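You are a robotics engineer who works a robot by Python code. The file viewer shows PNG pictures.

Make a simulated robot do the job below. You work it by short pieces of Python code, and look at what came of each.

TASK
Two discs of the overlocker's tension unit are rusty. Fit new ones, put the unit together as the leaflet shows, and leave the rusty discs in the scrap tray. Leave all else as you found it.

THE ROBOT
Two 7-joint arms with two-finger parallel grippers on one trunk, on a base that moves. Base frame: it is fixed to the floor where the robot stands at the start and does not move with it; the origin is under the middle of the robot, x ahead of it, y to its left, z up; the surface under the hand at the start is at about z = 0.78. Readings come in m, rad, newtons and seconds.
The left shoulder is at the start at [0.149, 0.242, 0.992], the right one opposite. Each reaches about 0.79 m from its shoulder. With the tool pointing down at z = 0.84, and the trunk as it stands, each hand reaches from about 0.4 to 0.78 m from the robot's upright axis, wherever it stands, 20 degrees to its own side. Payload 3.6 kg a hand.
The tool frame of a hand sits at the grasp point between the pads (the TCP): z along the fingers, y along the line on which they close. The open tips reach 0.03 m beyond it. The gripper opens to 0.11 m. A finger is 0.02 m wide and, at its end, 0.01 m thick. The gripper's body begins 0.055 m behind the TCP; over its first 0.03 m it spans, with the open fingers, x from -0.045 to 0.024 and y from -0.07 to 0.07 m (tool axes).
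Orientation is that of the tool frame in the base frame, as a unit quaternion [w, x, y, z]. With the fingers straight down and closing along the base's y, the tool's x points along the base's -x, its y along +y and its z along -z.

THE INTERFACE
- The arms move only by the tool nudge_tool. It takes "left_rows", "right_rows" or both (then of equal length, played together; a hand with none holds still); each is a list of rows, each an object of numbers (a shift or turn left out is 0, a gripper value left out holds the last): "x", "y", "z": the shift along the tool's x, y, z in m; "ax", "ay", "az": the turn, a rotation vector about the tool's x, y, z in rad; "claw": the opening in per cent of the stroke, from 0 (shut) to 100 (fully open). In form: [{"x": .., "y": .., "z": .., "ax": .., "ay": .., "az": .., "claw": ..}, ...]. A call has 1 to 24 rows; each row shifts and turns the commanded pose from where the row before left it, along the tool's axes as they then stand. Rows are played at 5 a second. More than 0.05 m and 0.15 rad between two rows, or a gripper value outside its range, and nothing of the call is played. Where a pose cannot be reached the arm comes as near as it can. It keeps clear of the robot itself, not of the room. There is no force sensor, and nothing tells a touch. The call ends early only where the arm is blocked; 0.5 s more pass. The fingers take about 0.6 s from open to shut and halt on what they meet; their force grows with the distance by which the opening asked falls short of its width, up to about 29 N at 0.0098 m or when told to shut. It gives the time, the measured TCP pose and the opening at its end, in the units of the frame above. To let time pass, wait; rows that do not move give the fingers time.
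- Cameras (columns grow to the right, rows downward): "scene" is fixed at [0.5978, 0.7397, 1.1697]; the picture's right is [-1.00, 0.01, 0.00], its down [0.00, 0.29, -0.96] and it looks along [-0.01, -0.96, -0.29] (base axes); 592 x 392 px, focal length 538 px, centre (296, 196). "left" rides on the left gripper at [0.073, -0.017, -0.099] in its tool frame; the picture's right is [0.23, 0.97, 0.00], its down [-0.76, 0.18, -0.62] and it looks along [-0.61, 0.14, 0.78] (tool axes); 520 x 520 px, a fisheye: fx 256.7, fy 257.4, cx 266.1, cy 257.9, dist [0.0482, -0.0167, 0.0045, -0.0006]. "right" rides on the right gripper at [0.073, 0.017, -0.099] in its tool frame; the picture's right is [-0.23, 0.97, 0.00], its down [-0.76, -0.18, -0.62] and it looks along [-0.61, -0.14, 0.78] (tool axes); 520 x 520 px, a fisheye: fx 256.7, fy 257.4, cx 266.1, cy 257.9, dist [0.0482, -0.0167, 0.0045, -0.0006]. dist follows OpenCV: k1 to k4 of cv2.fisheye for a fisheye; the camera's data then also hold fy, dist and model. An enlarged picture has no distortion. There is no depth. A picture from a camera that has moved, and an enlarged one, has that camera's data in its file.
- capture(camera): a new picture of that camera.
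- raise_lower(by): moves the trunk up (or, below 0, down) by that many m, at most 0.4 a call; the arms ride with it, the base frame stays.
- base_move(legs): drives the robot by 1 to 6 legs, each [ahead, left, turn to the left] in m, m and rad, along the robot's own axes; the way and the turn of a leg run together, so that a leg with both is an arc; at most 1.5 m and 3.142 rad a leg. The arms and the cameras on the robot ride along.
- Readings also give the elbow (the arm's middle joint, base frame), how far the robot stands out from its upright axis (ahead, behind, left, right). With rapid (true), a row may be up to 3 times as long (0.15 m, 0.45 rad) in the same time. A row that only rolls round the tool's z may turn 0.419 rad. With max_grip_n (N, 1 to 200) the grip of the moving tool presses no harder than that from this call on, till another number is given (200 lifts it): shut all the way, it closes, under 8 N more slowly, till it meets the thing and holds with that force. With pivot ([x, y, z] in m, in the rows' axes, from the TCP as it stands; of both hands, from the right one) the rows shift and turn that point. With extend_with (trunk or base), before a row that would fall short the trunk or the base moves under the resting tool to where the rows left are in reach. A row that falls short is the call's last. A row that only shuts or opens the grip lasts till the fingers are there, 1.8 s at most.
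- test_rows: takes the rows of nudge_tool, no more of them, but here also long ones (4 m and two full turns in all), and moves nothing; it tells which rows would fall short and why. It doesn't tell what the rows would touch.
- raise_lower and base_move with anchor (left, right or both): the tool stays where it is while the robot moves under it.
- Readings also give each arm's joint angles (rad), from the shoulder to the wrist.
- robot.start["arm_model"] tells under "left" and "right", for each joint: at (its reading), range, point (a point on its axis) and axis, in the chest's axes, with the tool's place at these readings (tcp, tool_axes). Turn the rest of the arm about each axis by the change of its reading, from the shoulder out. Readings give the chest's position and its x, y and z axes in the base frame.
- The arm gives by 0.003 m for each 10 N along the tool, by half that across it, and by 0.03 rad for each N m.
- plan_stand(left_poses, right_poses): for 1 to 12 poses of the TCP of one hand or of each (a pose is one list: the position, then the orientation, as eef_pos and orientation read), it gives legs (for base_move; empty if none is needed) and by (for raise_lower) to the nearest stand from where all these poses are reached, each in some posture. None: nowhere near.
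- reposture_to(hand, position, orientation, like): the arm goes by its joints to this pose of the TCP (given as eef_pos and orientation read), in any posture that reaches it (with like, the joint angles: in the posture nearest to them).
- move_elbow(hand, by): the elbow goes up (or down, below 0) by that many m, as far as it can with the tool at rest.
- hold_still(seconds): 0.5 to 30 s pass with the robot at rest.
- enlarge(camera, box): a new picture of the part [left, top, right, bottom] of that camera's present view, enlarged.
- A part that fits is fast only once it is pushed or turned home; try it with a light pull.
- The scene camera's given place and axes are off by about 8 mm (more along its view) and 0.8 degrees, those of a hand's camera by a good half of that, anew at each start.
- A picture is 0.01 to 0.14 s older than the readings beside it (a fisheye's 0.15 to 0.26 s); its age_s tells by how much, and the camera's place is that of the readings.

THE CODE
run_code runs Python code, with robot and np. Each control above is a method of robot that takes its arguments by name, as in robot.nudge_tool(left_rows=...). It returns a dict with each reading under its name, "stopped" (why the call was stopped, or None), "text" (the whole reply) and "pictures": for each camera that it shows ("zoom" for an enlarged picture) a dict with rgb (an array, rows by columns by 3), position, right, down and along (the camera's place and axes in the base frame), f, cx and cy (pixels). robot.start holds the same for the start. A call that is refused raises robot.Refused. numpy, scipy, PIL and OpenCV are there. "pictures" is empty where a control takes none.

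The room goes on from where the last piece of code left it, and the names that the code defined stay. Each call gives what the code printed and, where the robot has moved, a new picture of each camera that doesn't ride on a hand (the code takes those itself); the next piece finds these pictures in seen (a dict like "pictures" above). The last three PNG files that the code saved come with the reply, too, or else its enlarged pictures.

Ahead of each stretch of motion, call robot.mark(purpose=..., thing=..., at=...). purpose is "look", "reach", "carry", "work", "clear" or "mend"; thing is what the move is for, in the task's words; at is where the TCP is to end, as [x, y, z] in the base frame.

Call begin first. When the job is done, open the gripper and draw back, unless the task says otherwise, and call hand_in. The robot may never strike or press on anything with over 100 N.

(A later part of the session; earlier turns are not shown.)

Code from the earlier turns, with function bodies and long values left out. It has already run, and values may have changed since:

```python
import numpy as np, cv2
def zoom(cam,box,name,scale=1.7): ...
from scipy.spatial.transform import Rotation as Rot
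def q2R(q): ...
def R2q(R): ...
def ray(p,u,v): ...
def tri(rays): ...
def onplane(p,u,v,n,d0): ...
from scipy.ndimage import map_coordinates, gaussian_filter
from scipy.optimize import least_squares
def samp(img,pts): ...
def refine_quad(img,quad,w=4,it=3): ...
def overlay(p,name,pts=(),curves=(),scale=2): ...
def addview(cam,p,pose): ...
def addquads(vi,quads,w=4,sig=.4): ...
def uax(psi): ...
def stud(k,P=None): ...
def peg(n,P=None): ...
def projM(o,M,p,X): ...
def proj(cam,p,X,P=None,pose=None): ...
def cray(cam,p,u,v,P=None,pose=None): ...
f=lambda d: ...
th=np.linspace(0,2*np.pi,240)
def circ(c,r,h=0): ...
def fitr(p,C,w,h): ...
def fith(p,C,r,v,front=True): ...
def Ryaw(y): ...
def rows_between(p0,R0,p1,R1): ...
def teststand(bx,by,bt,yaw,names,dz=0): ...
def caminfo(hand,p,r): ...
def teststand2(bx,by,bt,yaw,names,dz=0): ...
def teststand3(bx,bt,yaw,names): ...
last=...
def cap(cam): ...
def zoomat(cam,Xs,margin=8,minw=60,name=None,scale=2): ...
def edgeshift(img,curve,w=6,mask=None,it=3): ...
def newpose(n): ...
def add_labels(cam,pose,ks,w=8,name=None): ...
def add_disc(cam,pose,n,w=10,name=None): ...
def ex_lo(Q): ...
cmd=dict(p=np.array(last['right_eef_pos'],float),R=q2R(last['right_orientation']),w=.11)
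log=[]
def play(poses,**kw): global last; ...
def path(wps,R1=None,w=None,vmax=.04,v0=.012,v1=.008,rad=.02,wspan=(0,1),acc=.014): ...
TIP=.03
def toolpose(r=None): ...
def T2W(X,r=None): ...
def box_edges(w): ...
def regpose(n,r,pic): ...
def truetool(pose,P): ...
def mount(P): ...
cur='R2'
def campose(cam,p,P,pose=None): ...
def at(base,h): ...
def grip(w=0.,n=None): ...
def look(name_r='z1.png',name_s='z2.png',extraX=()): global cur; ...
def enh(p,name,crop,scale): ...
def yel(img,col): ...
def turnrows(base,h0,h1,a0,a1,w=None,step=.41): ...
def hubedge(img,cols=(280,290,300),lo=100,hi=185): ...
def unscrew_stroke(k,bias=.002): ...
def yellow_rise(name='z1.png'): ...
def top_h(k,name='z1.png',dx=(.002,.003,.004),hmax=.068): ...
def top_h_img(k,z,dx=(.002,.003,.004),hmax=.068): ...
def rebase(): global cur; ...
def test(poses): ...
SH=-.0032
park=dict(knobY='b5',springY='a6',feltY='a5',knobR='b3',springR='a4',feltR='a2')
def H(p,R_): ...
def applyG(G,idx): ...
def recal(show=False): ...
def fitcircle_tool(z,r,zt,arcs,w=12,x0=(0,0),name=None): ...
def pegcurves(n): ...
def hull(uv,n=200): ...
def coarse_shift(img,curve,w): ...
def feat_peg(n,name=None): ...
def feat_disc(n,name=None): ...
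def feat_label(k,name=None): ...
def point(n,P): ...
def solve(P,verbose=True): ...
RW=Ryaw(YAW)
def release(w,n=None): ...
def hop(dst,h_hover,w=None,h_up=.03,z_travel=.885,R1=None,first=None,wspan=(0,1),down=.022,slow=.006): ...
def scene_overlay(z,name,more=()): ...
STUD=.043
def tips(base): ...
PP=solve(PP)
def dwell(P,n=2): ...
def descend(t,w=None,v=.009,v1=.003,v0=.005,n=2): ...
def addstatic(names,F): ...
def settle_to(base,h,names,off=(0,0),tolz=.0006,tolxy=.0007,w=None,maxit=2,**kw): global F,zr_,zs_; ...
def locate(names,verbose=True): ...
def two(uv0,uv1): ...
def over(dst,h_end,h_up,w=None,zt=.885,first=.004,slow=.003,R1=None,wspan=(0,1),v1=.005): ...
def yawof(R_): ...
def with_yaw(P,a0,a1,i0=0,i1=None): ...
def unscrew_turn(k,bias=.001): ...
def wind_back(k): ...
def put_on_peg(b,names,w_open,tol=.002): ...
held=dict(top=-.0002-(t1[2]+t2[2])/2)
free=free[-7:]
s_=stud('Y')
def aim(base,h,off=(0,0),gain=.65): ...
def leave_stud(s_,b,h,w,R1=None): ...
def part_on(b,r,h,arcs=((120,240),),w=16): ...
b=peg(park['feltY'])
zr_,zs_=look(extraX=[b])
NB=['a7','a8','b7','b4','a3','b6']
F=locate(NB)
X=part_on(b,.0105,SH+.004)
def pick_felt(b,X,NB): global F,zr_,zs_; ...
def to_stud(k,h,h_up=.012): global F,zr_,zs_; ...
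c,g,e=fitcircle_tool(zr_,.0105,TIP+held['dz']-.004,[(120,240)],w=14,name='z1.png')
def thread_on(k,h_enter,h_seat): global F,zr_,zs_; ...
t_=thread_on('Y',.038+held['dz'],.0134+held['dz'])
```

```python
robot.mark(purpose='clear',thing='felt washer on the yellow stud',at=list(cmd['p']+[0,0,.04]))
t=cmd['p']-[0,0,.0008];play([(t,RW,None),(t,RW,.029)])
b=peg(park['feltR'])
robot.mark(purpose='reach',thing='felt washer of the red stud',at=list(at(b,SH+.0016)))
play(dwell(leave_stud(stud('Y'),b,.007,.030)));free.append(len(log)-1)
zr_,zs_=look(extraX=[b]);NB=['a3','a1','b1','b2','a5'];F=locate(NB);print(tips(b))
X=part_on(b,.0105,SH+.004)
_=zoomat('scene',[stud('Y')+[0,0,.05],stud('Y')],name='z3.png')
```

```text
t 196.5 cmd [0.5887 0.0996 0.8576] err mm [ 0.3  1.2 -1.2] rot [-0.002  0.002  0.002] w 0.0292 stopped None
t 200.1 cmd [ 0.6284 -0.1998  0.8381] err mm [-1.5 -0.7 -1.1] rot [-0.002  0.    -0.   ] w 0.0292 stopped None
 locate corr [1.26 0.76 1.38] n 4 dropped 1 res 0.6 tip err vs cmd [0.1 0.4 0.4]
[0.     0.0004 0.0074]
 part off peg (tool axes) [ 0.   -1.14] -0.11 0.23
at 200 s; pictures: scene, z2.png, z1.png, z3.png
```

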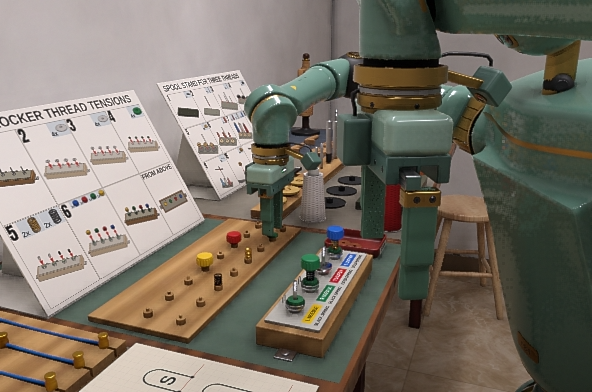

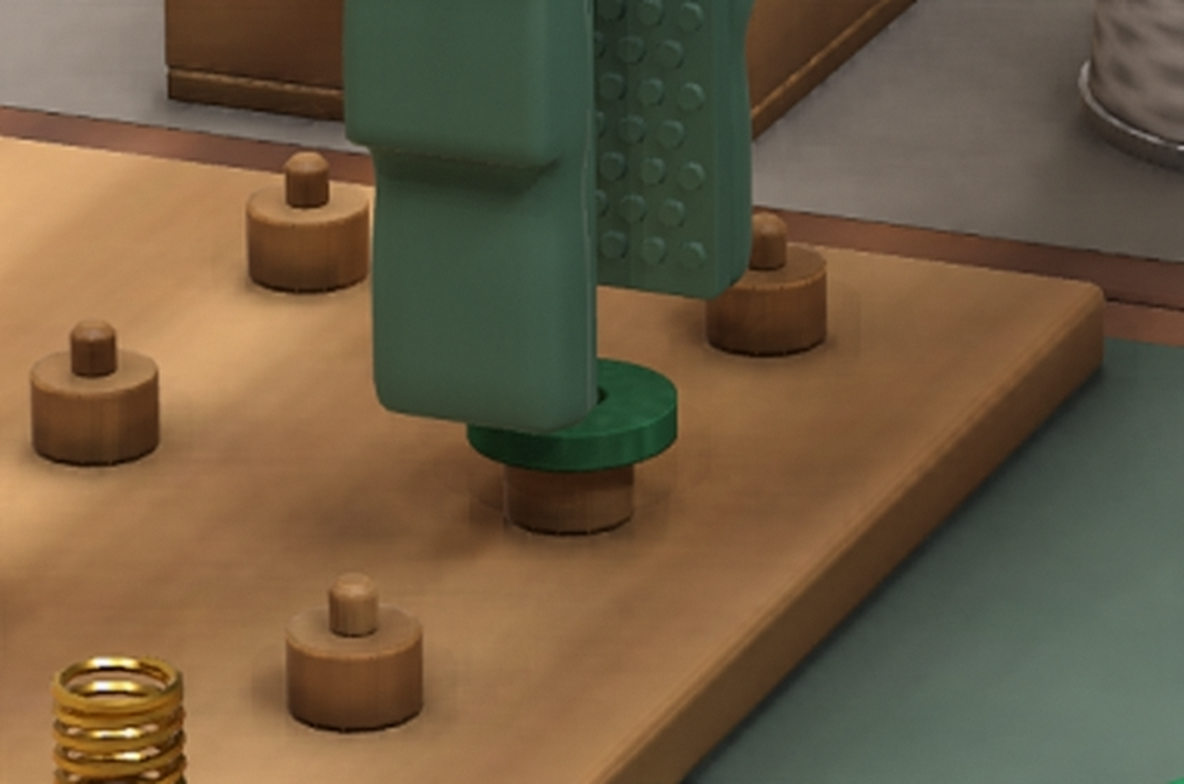

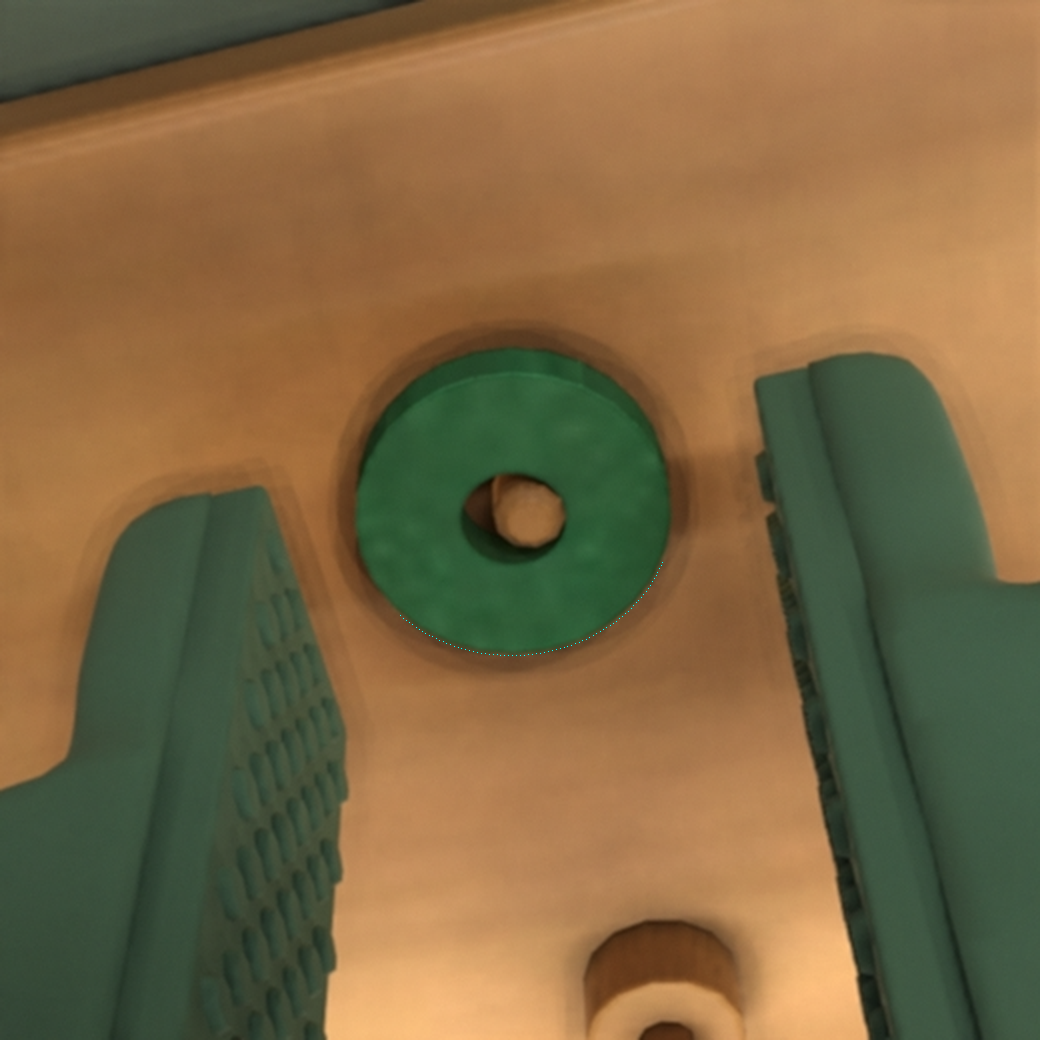

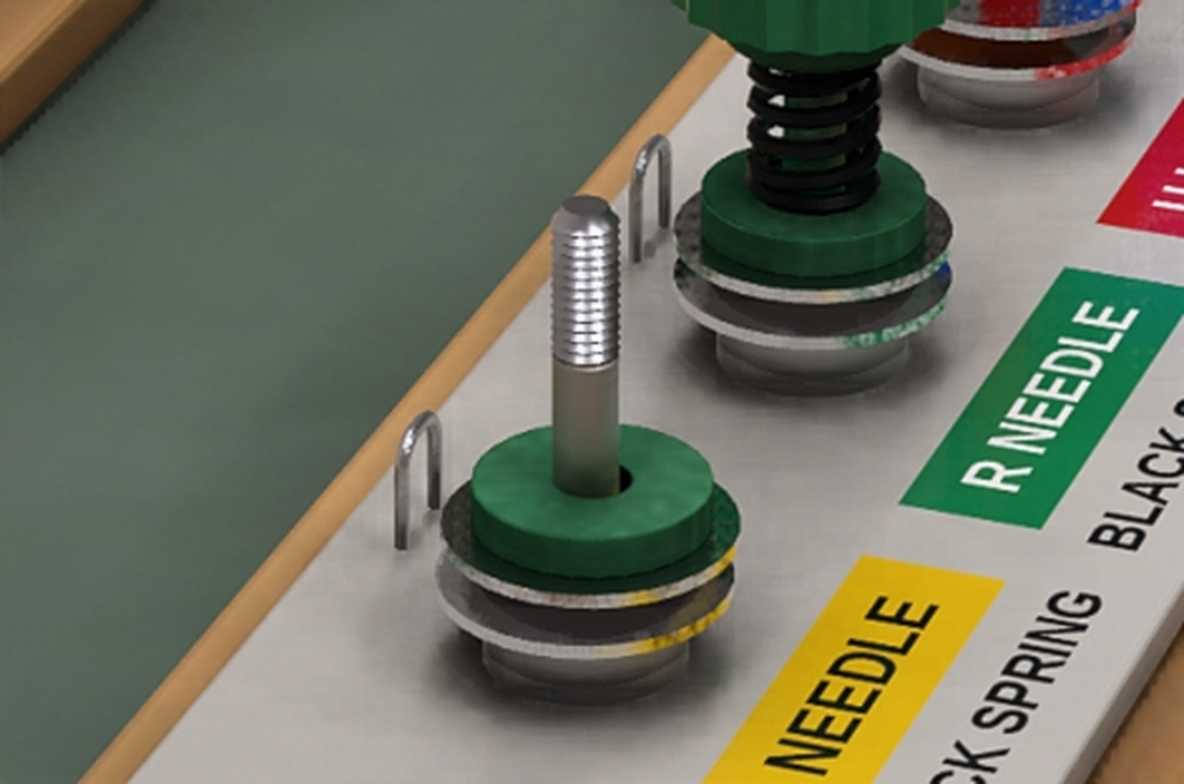

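```python
pick_felt(b,(X+b)/2,NB)
robot.mark(purpose='carry',thing='felt washer onto the red stud',at=list(at(stud('R'),.015)))
to_stud('R',STUD+.004+held['dz'])
c,g,e=fitcircle_tool(zr_,.0105,TIP+held['dz']-.004,[(120,240)],w=14,name='z1.png');print(c,g,e)
```

```text
t 201.2 cmd [ 0.6281 -0.2006  0.8292] err mm [-0.8  2.5 -0.3] rot [ 0.  0. -0.] w 0.0292 stopped None
 locate corr [ 1.17 -0.97  1.44] n 4 dropped 1 res 0.8 tip err vs cmd [0.3 1.3 0.9]
 off by [0.19 1.09 0.53]
t 202.2 cmd [ 0.6281 -0.2006  0.8292] err mm [-0.4  2.1 -0.4] rot [-0.002  0.002 -0.   ] w 0.0206 stopped None
 locate corr [-0.1  -1.23  1.33] n 4 dropped 1 res 0.4 tip err vs cmd [-0.4  0.6  0.9]
[ 0.0006 -0.0004 -0.0011]
[-0.001   0.0002  0.0281] -0.34 0.22 {'dz': np.float64(0.0021327134476559957)}
recal [ 0.7  0.8 -0.9 -0.1 -0.1 -0.3]
t 205.3 cmd [ 0.5449 -0.0121  0.8916] err mm [-0.4  0.9 -0.1] rot [-0. -0. -0.] w 0.0205 stopped None
 locate corr [-0.62 -0.77 -0.16] n 12 dropped 0 res 0.7 tip err vs cmd [-1.3 -0.3 -0.4]
part off axis [ 1.11 -0.77 48.74]
[-0.0011  0.0002  0.0281] -0.45 0.22
at 205 s; pictures: scene, z2.png, z1.png
```

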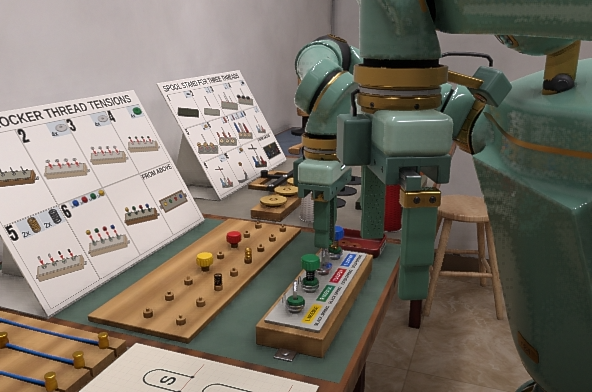

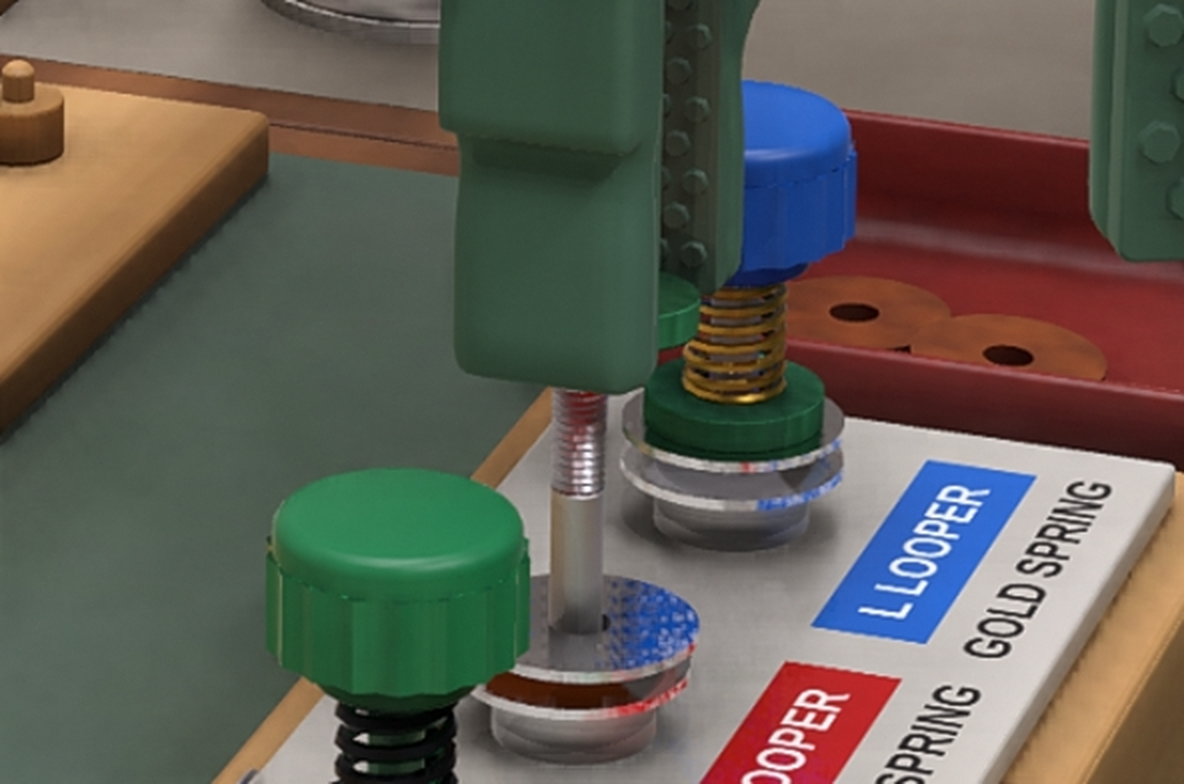

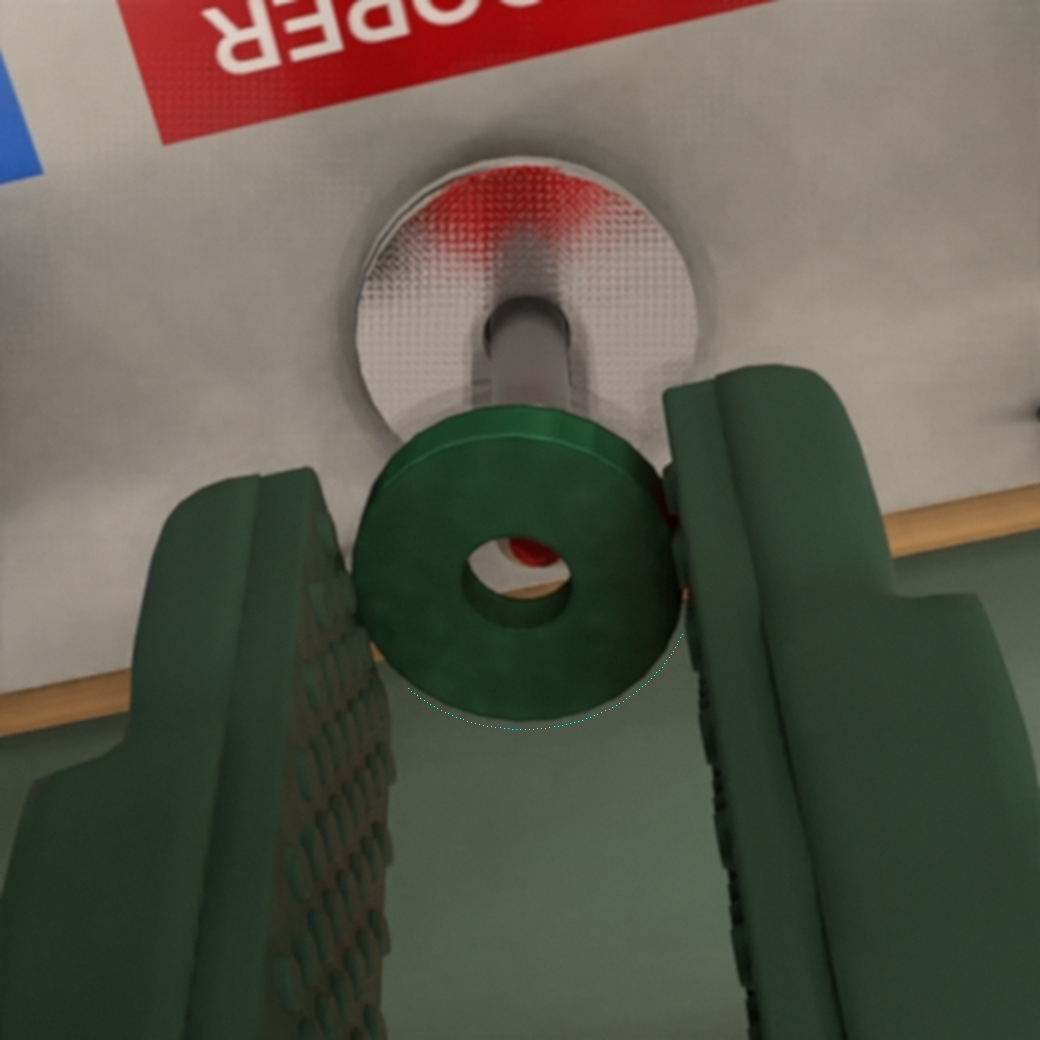

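```python
def fit3d(z,circles,x0,zsig=.0004,name=None,w=6):
    """circles: (r, depth along the part's axis (down +), arcs); x0: centre of the reference face in the tool frame"""
    o,M=mount(PP);g=gaussian_filter(z['rgb'].astype(float),(.8,.8,0));a=np.degrees(th)
    def curves(x):
        Rp=Rot.from_rotvec([x[3],x[4],0]).as_matrix()
        return [projM(o,M,z,x[:3]+circ([0,0,d],r)@Rp.T) for r,d,_ in circles]
    masks=[np.any([((a-lo)%360)<=(hi-lo) for lo,hi in arcs],0) for _,_,arcs in circles]
    x=np.r_[x0,0,0]
    for ww in (w,w*.7,3,2.5):
        E=[]
        for cv,m in zip(curves(x),masks):
            t=np.gradient(cv,axis=0);n=np.stack([t[:,1],-t[:,0]],1);n/=np.linalg.norm(n,axis=1,keepdims=True);s=np.arange(-ww,ww+.01,.2)
            gg=np.linalg.norm(np.gradient(samp(g,cv[:,None]+s[None,:,None]*n[:,None]),axis=1),axis=2)
            E.append((cv+s[gg.argmax(1)][:,None]*n,n))
        f=least_squares(lambda x:np.r_[np.concatenate([(((cv-e)*n).sum(1))[m] for cv,(e,n),m in zip(curves(x),E,masks)]),3*(x[2]-x0[2])/zsig,3*x[3:]/.1],x,x_scale=[.001]*3+[.02]*2,loss='cauchy',f_scale=.7);x=f.x
    if name: overlay(z,name,curves=[c[m] for c,m in zip(curves(x),masks)])
    print(' part centre mm',np.round(x[:3]*1000,2),'tilt deg',np.round(np.degrees(x[3:]),1),'res',round(float(np.median(np.abs(f.fun[:-3]))),2));return x
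FELT=[(.01045,0,[(115,245),(-55,55)]),(.01045,.004,[(-50,50)]),(.0035,0,[(0,360)]),(.0035,.004,[(130,230)])]
x=fit3d(zr_,FELT,[-.0005,0,TIP+held['dz']-.004],name='z1.png')
```

```text
part centre mm [-0.02 -0.24 27.4 ] tilt deg [-6.5 -0.3] res 0.3
at 205 s; pictures: z1.png
```

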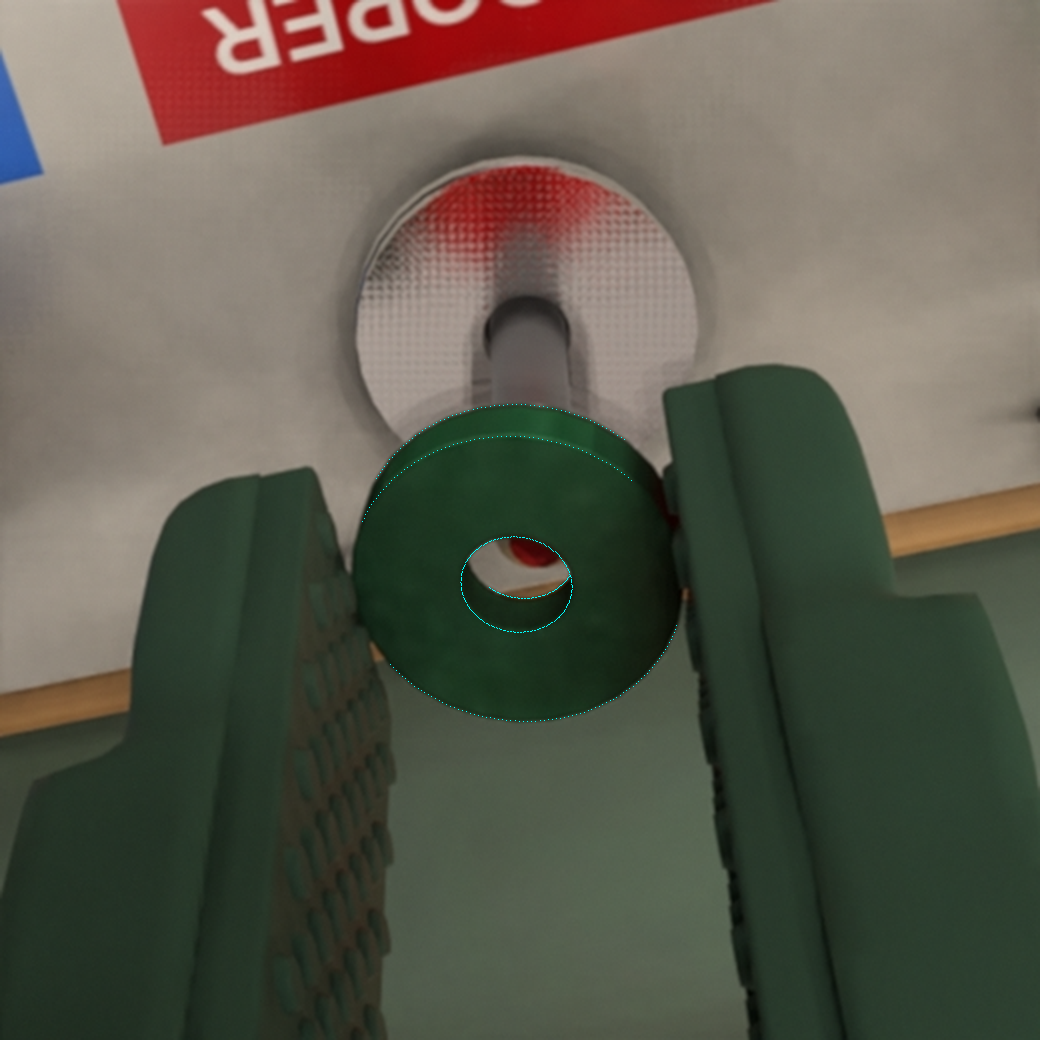

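```python
held['off']=(0.,0.);held['dz']=.0014
s_=stud('R')
descend(aim(s_,STUD+.0022+held['dz'],held['off']),v=.002,v0=.002,v1=.002,n=2)
zr_,zs_=look(extraX=[s_]);F=locate('RGB');t_=tips(s_);print(t_)
if np.hypot(t_[0],t_[1])<.0011: t_=thread_on('R',.038+held['dz'],.0145+held['dz'])
```

```text
t 206.2 cmd [ 0.5468 -0.0121  0.8894] err mm [ 1.8 -0.4  0.4] rot [ 0.  0. -0.] w 0.0205 stopped None
 locate corr [-1.16 -0.03 -0.14] n 12 dropped 0 res 1.2 tip err vs cmd [ 0.5 -0.5  0.2]
[-0.0014  0.0002  0.0471]
at 206 s; pictures: scene, z1.png, z2.png
```

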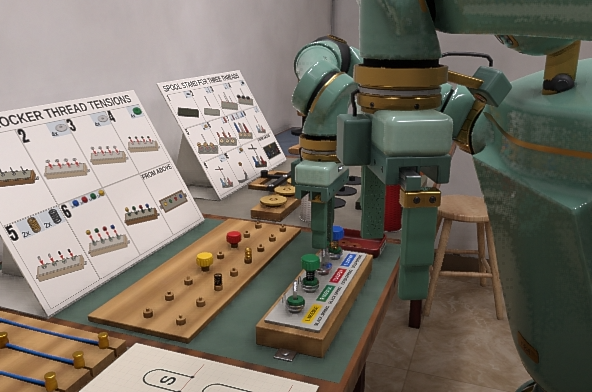

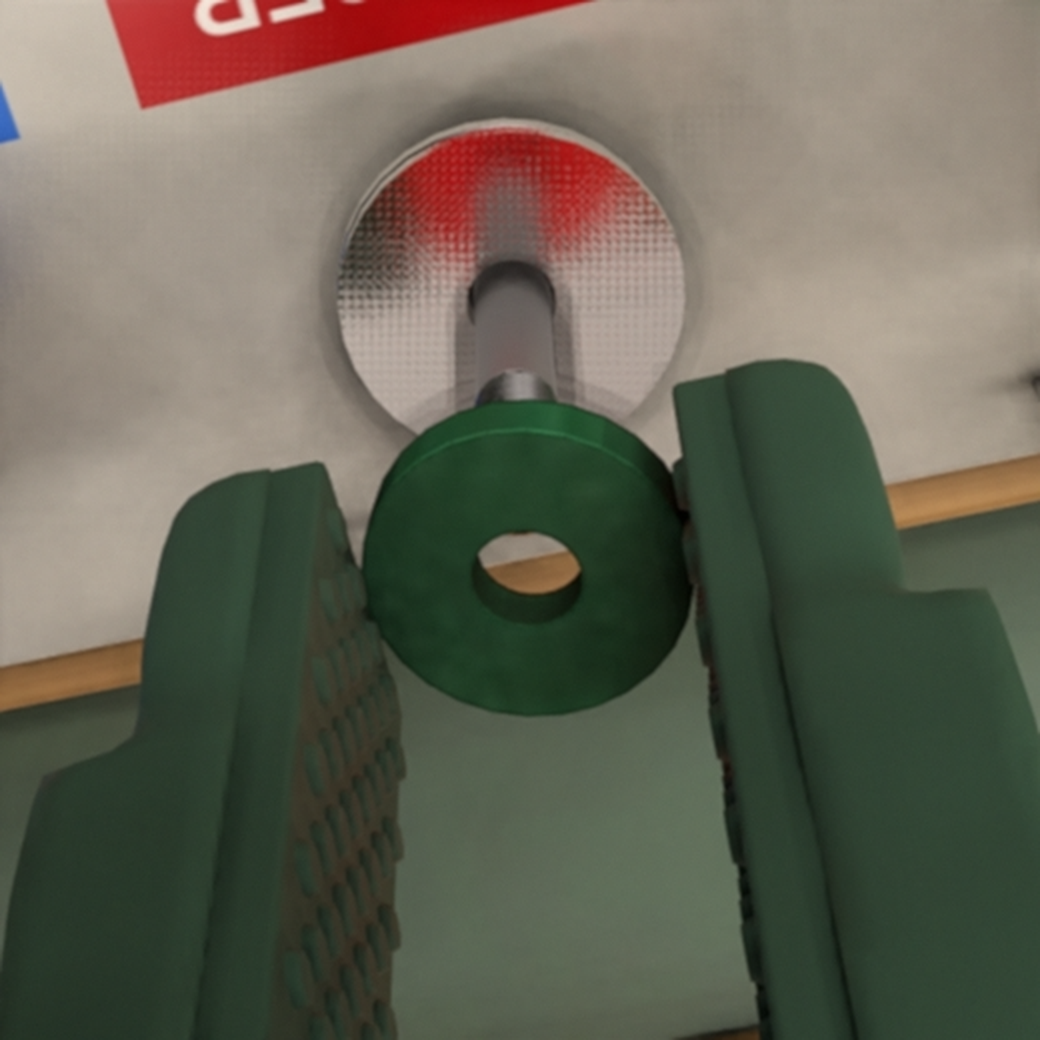

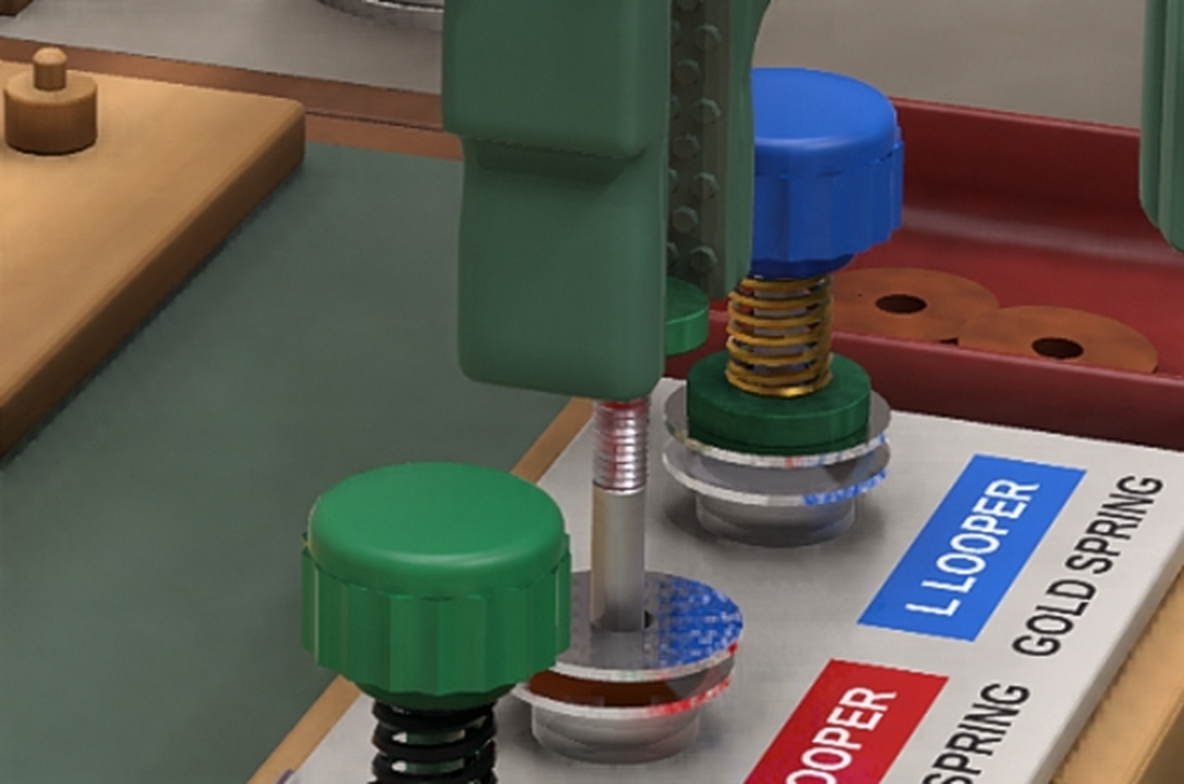

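```python
def aim(base,h,off=(0,0),gain=.4):
    pt,Rt=truetool(cur,PP);v=np.array([off[0],off[1],TIP])
    e=(pt+Rt@v)-(cmd['p']+cmd['R']@v);m=np.array([-.0003,-.0002,.0005])
    return np.asarray(base)+[0,0,h]-(m+(e-m)*[gain,gain,.6])-RW@v
descend(aim(s_,.0375+held['dz'],held['off'],.3),v=.003,v0=.0015,v1=.003,n=1)
zr_,zs_=look(extraX=[s_]);F=locate('RGB');t_=tips(s_);print(t_)
```

```text
t 207.3 cmd [ 0.546  -0.012   0.8811] err mm [-0.1 -0.5  1.5] rot [ 0.  0. -0.] w 0.0205 stopped None
 locate corr [-0.01  0.54  0.55] n 12 dropped 0 res 0.9 tip err vs cmd [0.  0.1 1.8]
[0.0001 0.0004 0.0404]
at 207 s; pictures: scene, z1.png, z2.png
```

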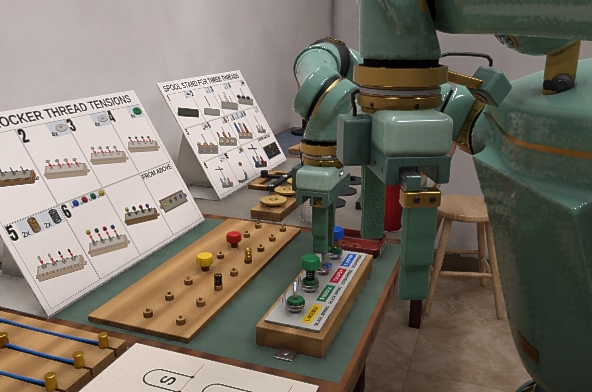

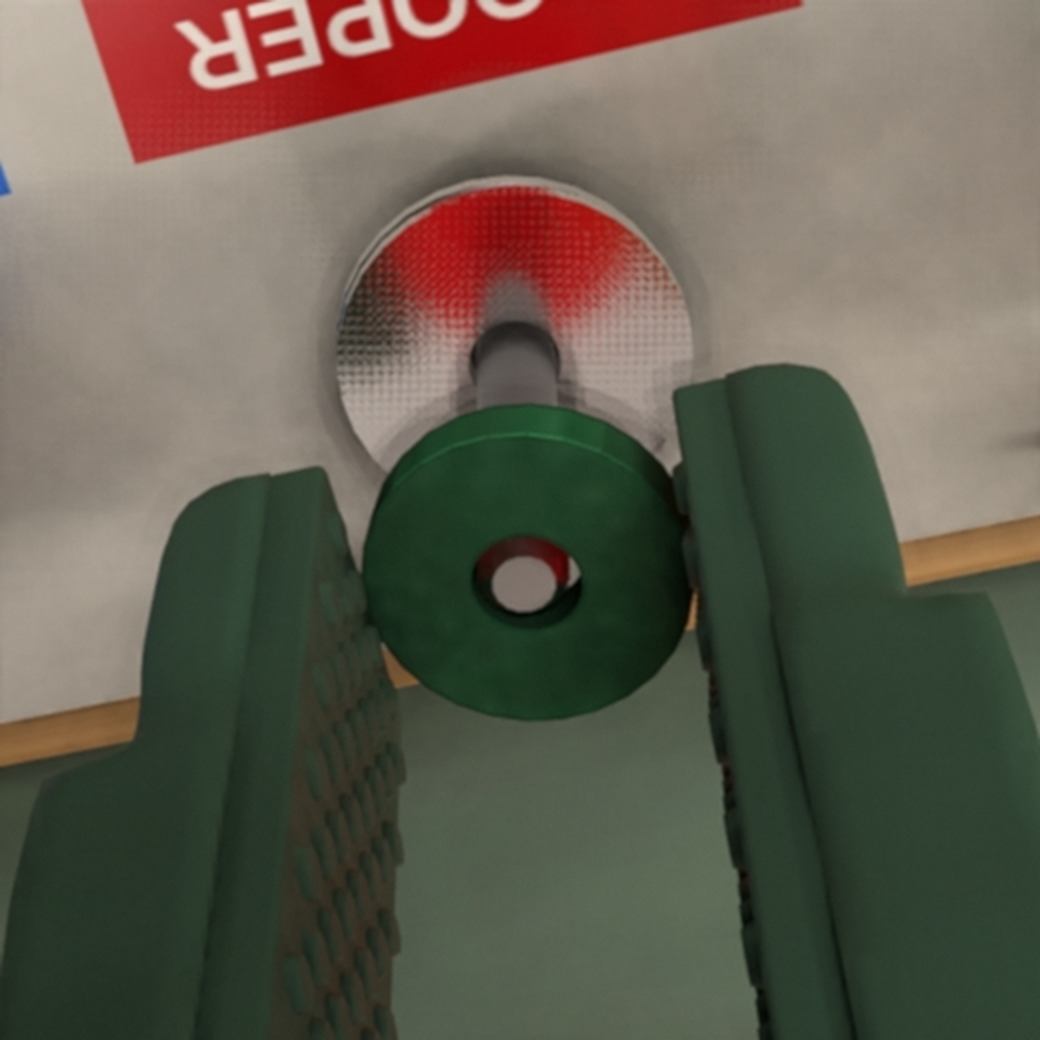

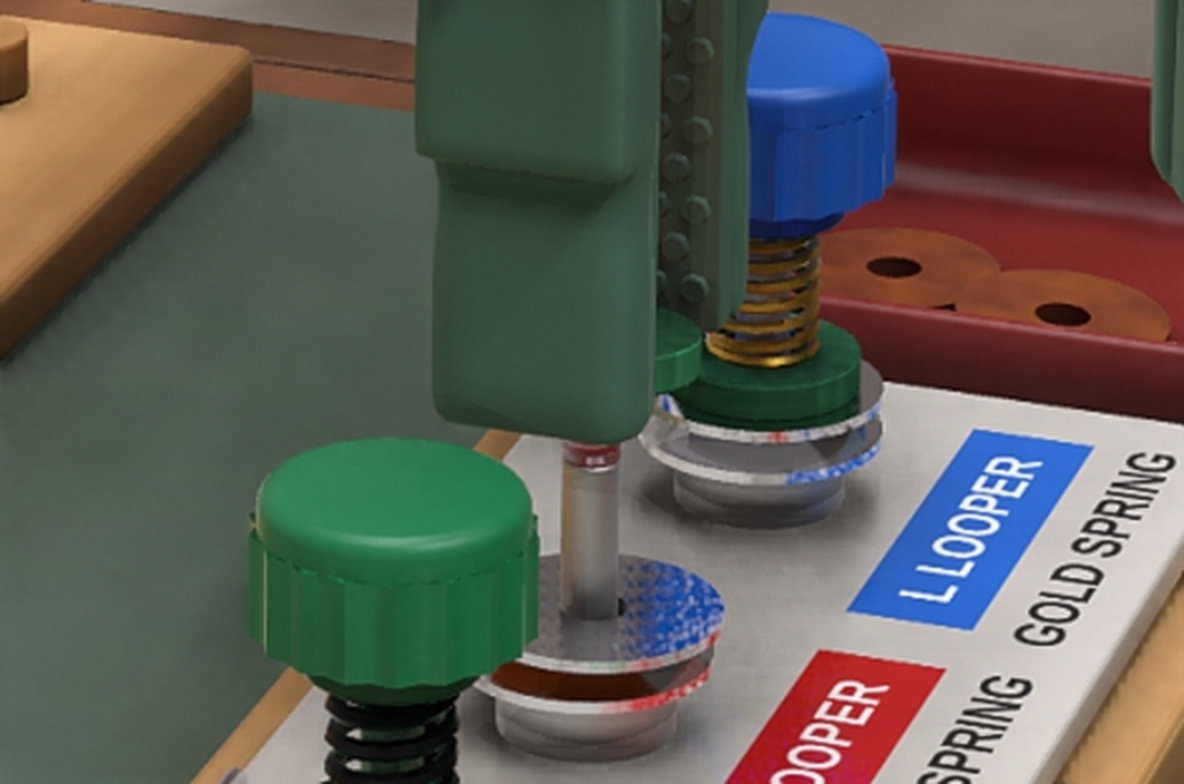

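```python
descend(aim(s_,.0156,(0,.0002),.3),v=.008,v0=.003,v1=.003,n=1)
zr_,zs_=look('z1.png','t.png',extraX=[s_]);F=locate('RGB');t_=tips(s_);print(t_)
assert t_[2]<.018
robot.mark(purpose='clear',thing='felt washer on the red stud',at=list(cmd['p']+[0,0,.04]))
release(.029)
b=peg(park['springR'])
robot.mark(purpose='reach',thing='gold spring',at=list(at(b,SH+.0065)))
play(dwell(leave_stud(stud('R'),b,.017,.024)));free.append(len(log)-1)
zr_,zs_=look(extraX=[b]);NB=['a3','a2','a5','a1','a7','b2'];F=locate(NB);print(tips(b))
overlay(zr_,'z1.png',curves=[proj('right',zr_,circ(b,.006,h))[::2] for h in (SH+.0005,SH+.0155)])
_=zoomat('scene',[stud('R')+[0,0,.05],stud('R')],name='z3.png')
```

```text
t 208.9 cmd [ 0.546  -0.0123  0.8568] err mm [-0.1 -0.4  1. ] rot [-0.002  0.002 -0.   ] w 0.0205 stopped None
 locate corr [-0.16  0.03 -0.38] n 12 dropped 0 res 0.6 tip err vs cmd [-0.4 -0.3  0.9]
[ 0.0001 -0.0004  0.0152]
t 209.8 cmd [ 0.546  -0.0123  0.8568] err mm [ 0.1 -0.4  0.3] rot [-0.002  0.    -0.   ] w 0.0313 stopped None
t 212.5 cmd [ 0.6661 -0.1029  0.8481] err mm [-1.  -0.2 -0.3] rot [ 0.003 -0.005  0.002] w 0.0245 stopped None
 locate corr [0.25 0.53 0.72] n 6 dropped 0 res 1.3 tip err vs cmd [-0.7  0.5  0.2]
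[0.0008 0.0003 0.0172]
at 213 s; pictures: scene, z2.png, z1.png, z3.png
```

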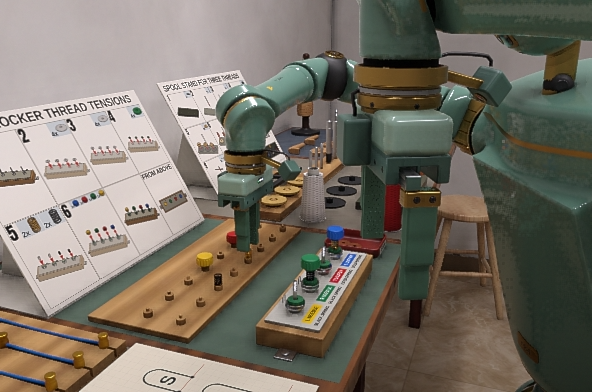

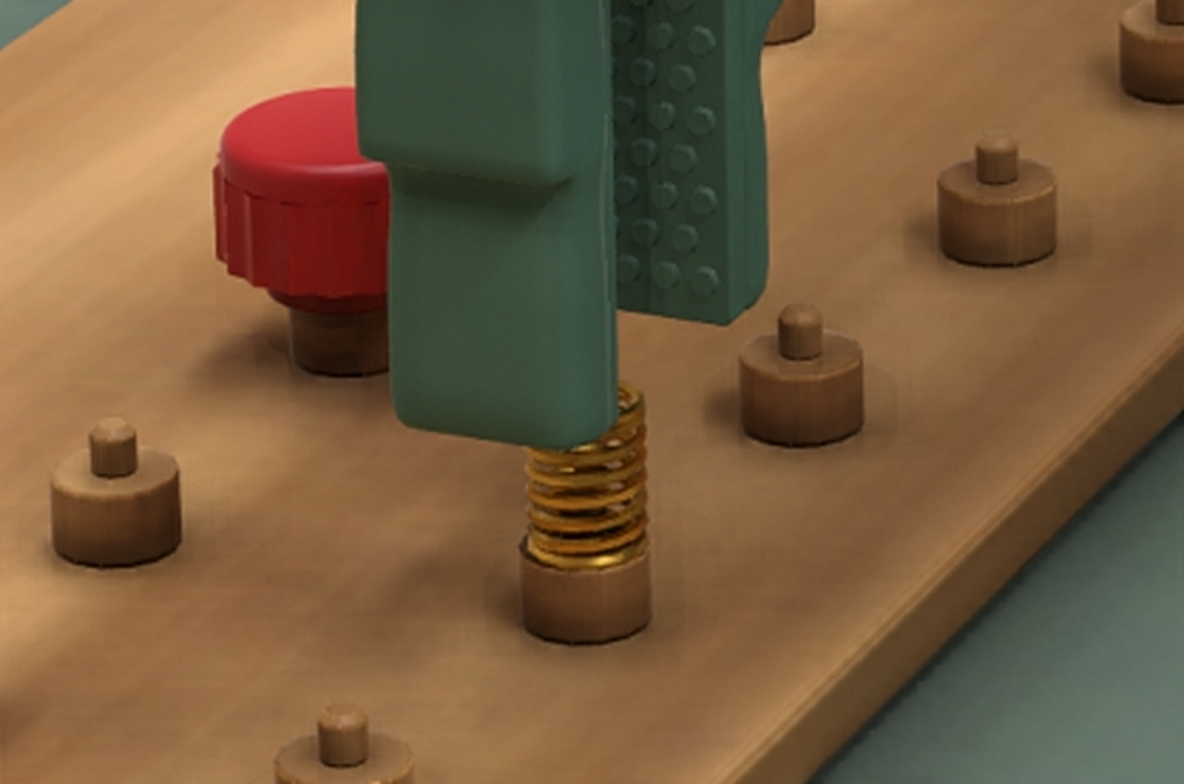

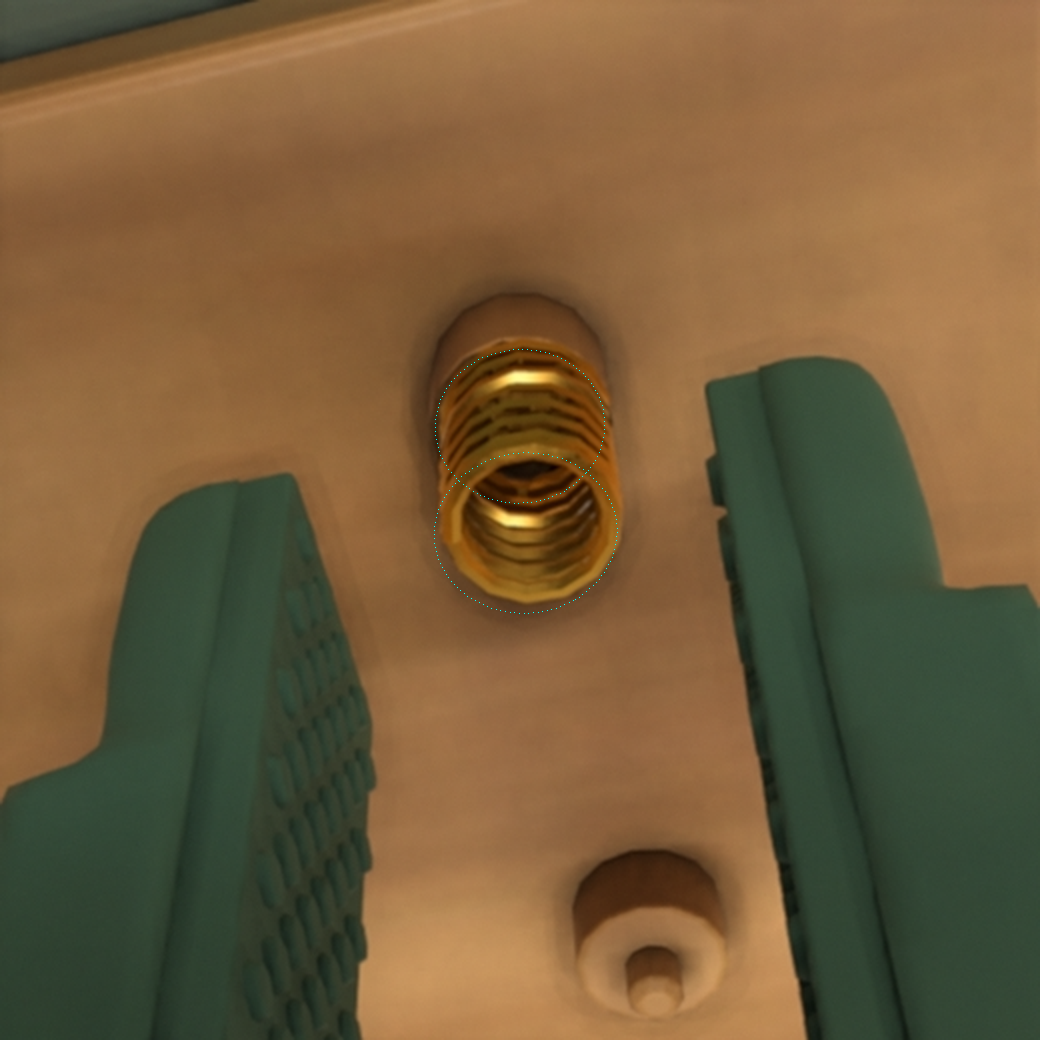

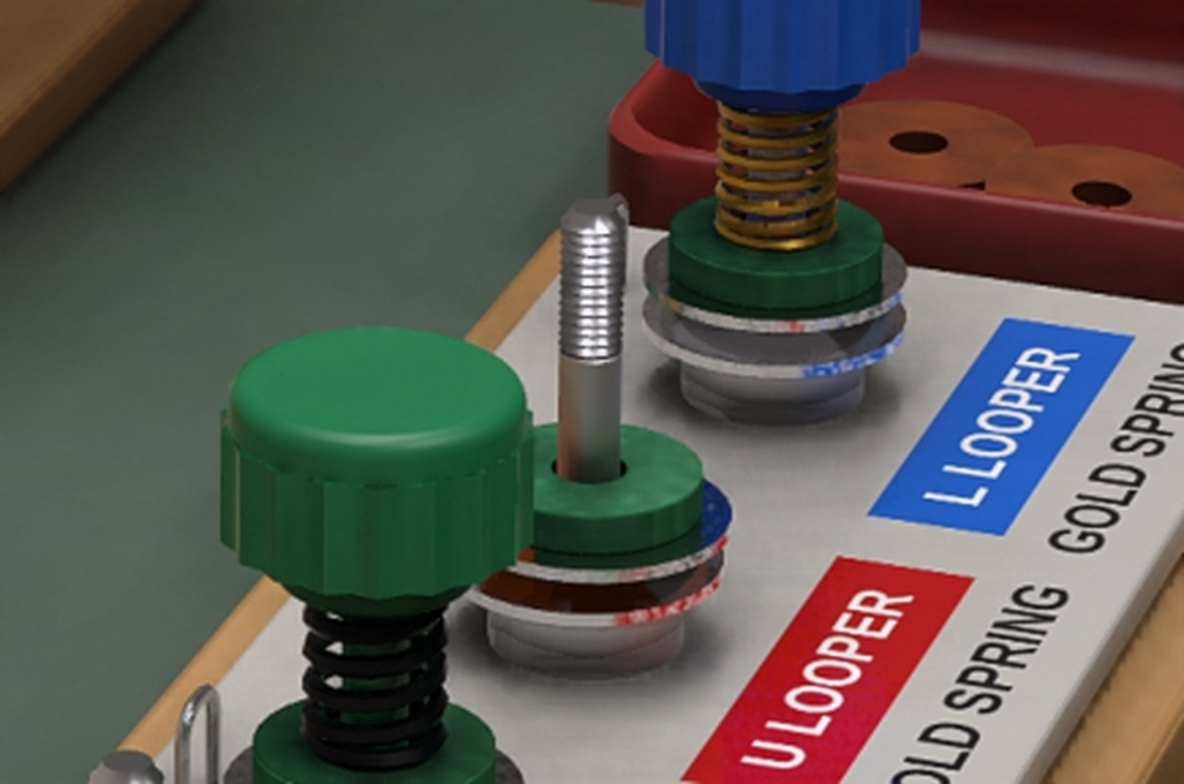

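```python
def pick_spring(b,X,NB):
    global zr_,zs_,F
    descend(aim(X,SH+.0065),n=0)
    grip(0.,10)
    zr_,zs_=look(extraX=[b]);F=locate(NB);t2=tips(X);print(t2)
    assert .0105<last['right_gripper_width']<.0145
    held.clear();held.update(dz=t2[2]-SH,off=(-t2[0],0.))
def show_spring(name,r):
    pt,Rt=truetool(cur,PP)
    overlay(zr_,name,curves=[proj('right',zr_,pt+circ([held['off'][0],0,TIP+held['dz']],r,-h)@Rt.T)[::2] for h in (.0005,.0155)])
X=b+RW[:,:2]@[.0006,.0003]
pick_spring(b,X,NB)
robot.mark(purpose='carry',thing='gold spring onto the red stud',at=list(at(stud('R'),.0235)))
to_stud('R',STUD+.004+held['dz'])
show_spring('z1.png',.006)
```

```text
t 213.5 cmd [ 0.6661 -0.1025  0.8341] err mm [-0.2  0.8 -0.3] rot [ 0.003 -0.005  0.002] w 0.0245 stopped None
t 214.7 cmd [ 0.6661 -0.1025  0.8341] err mm [-0.3  1.2 -0.3] rot [ 0.002 -0.002  0.002] w 0.012 stopped None
 locate corr [ 1.24 -0.11  1.  ] n 6 dropped 0 res 1.4 tip err vs cmd [0.9 1.1 0.5]
[-0.0009  0.0014  0.0035]
recal [ 0.6 -0.3 -1.  -0.2  0.1 -0.3]
t 217.4 cmd [ 0.5468 -0.0126  0.8961] err mm [ 0.9 -0.7  1.2] rot [ 0.002 -0.002  0.002] w 0.012 stopped None
 locate corr [ 0.15  0.02 -0.09] n 12 dropped 0 res 0.7 tip err vs cmd [ 1.4 -0.5  1.1]
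part off axis [-1.46  0.03 54.78]
at 217 s; pictures: scene, z2.png, z1.png
```

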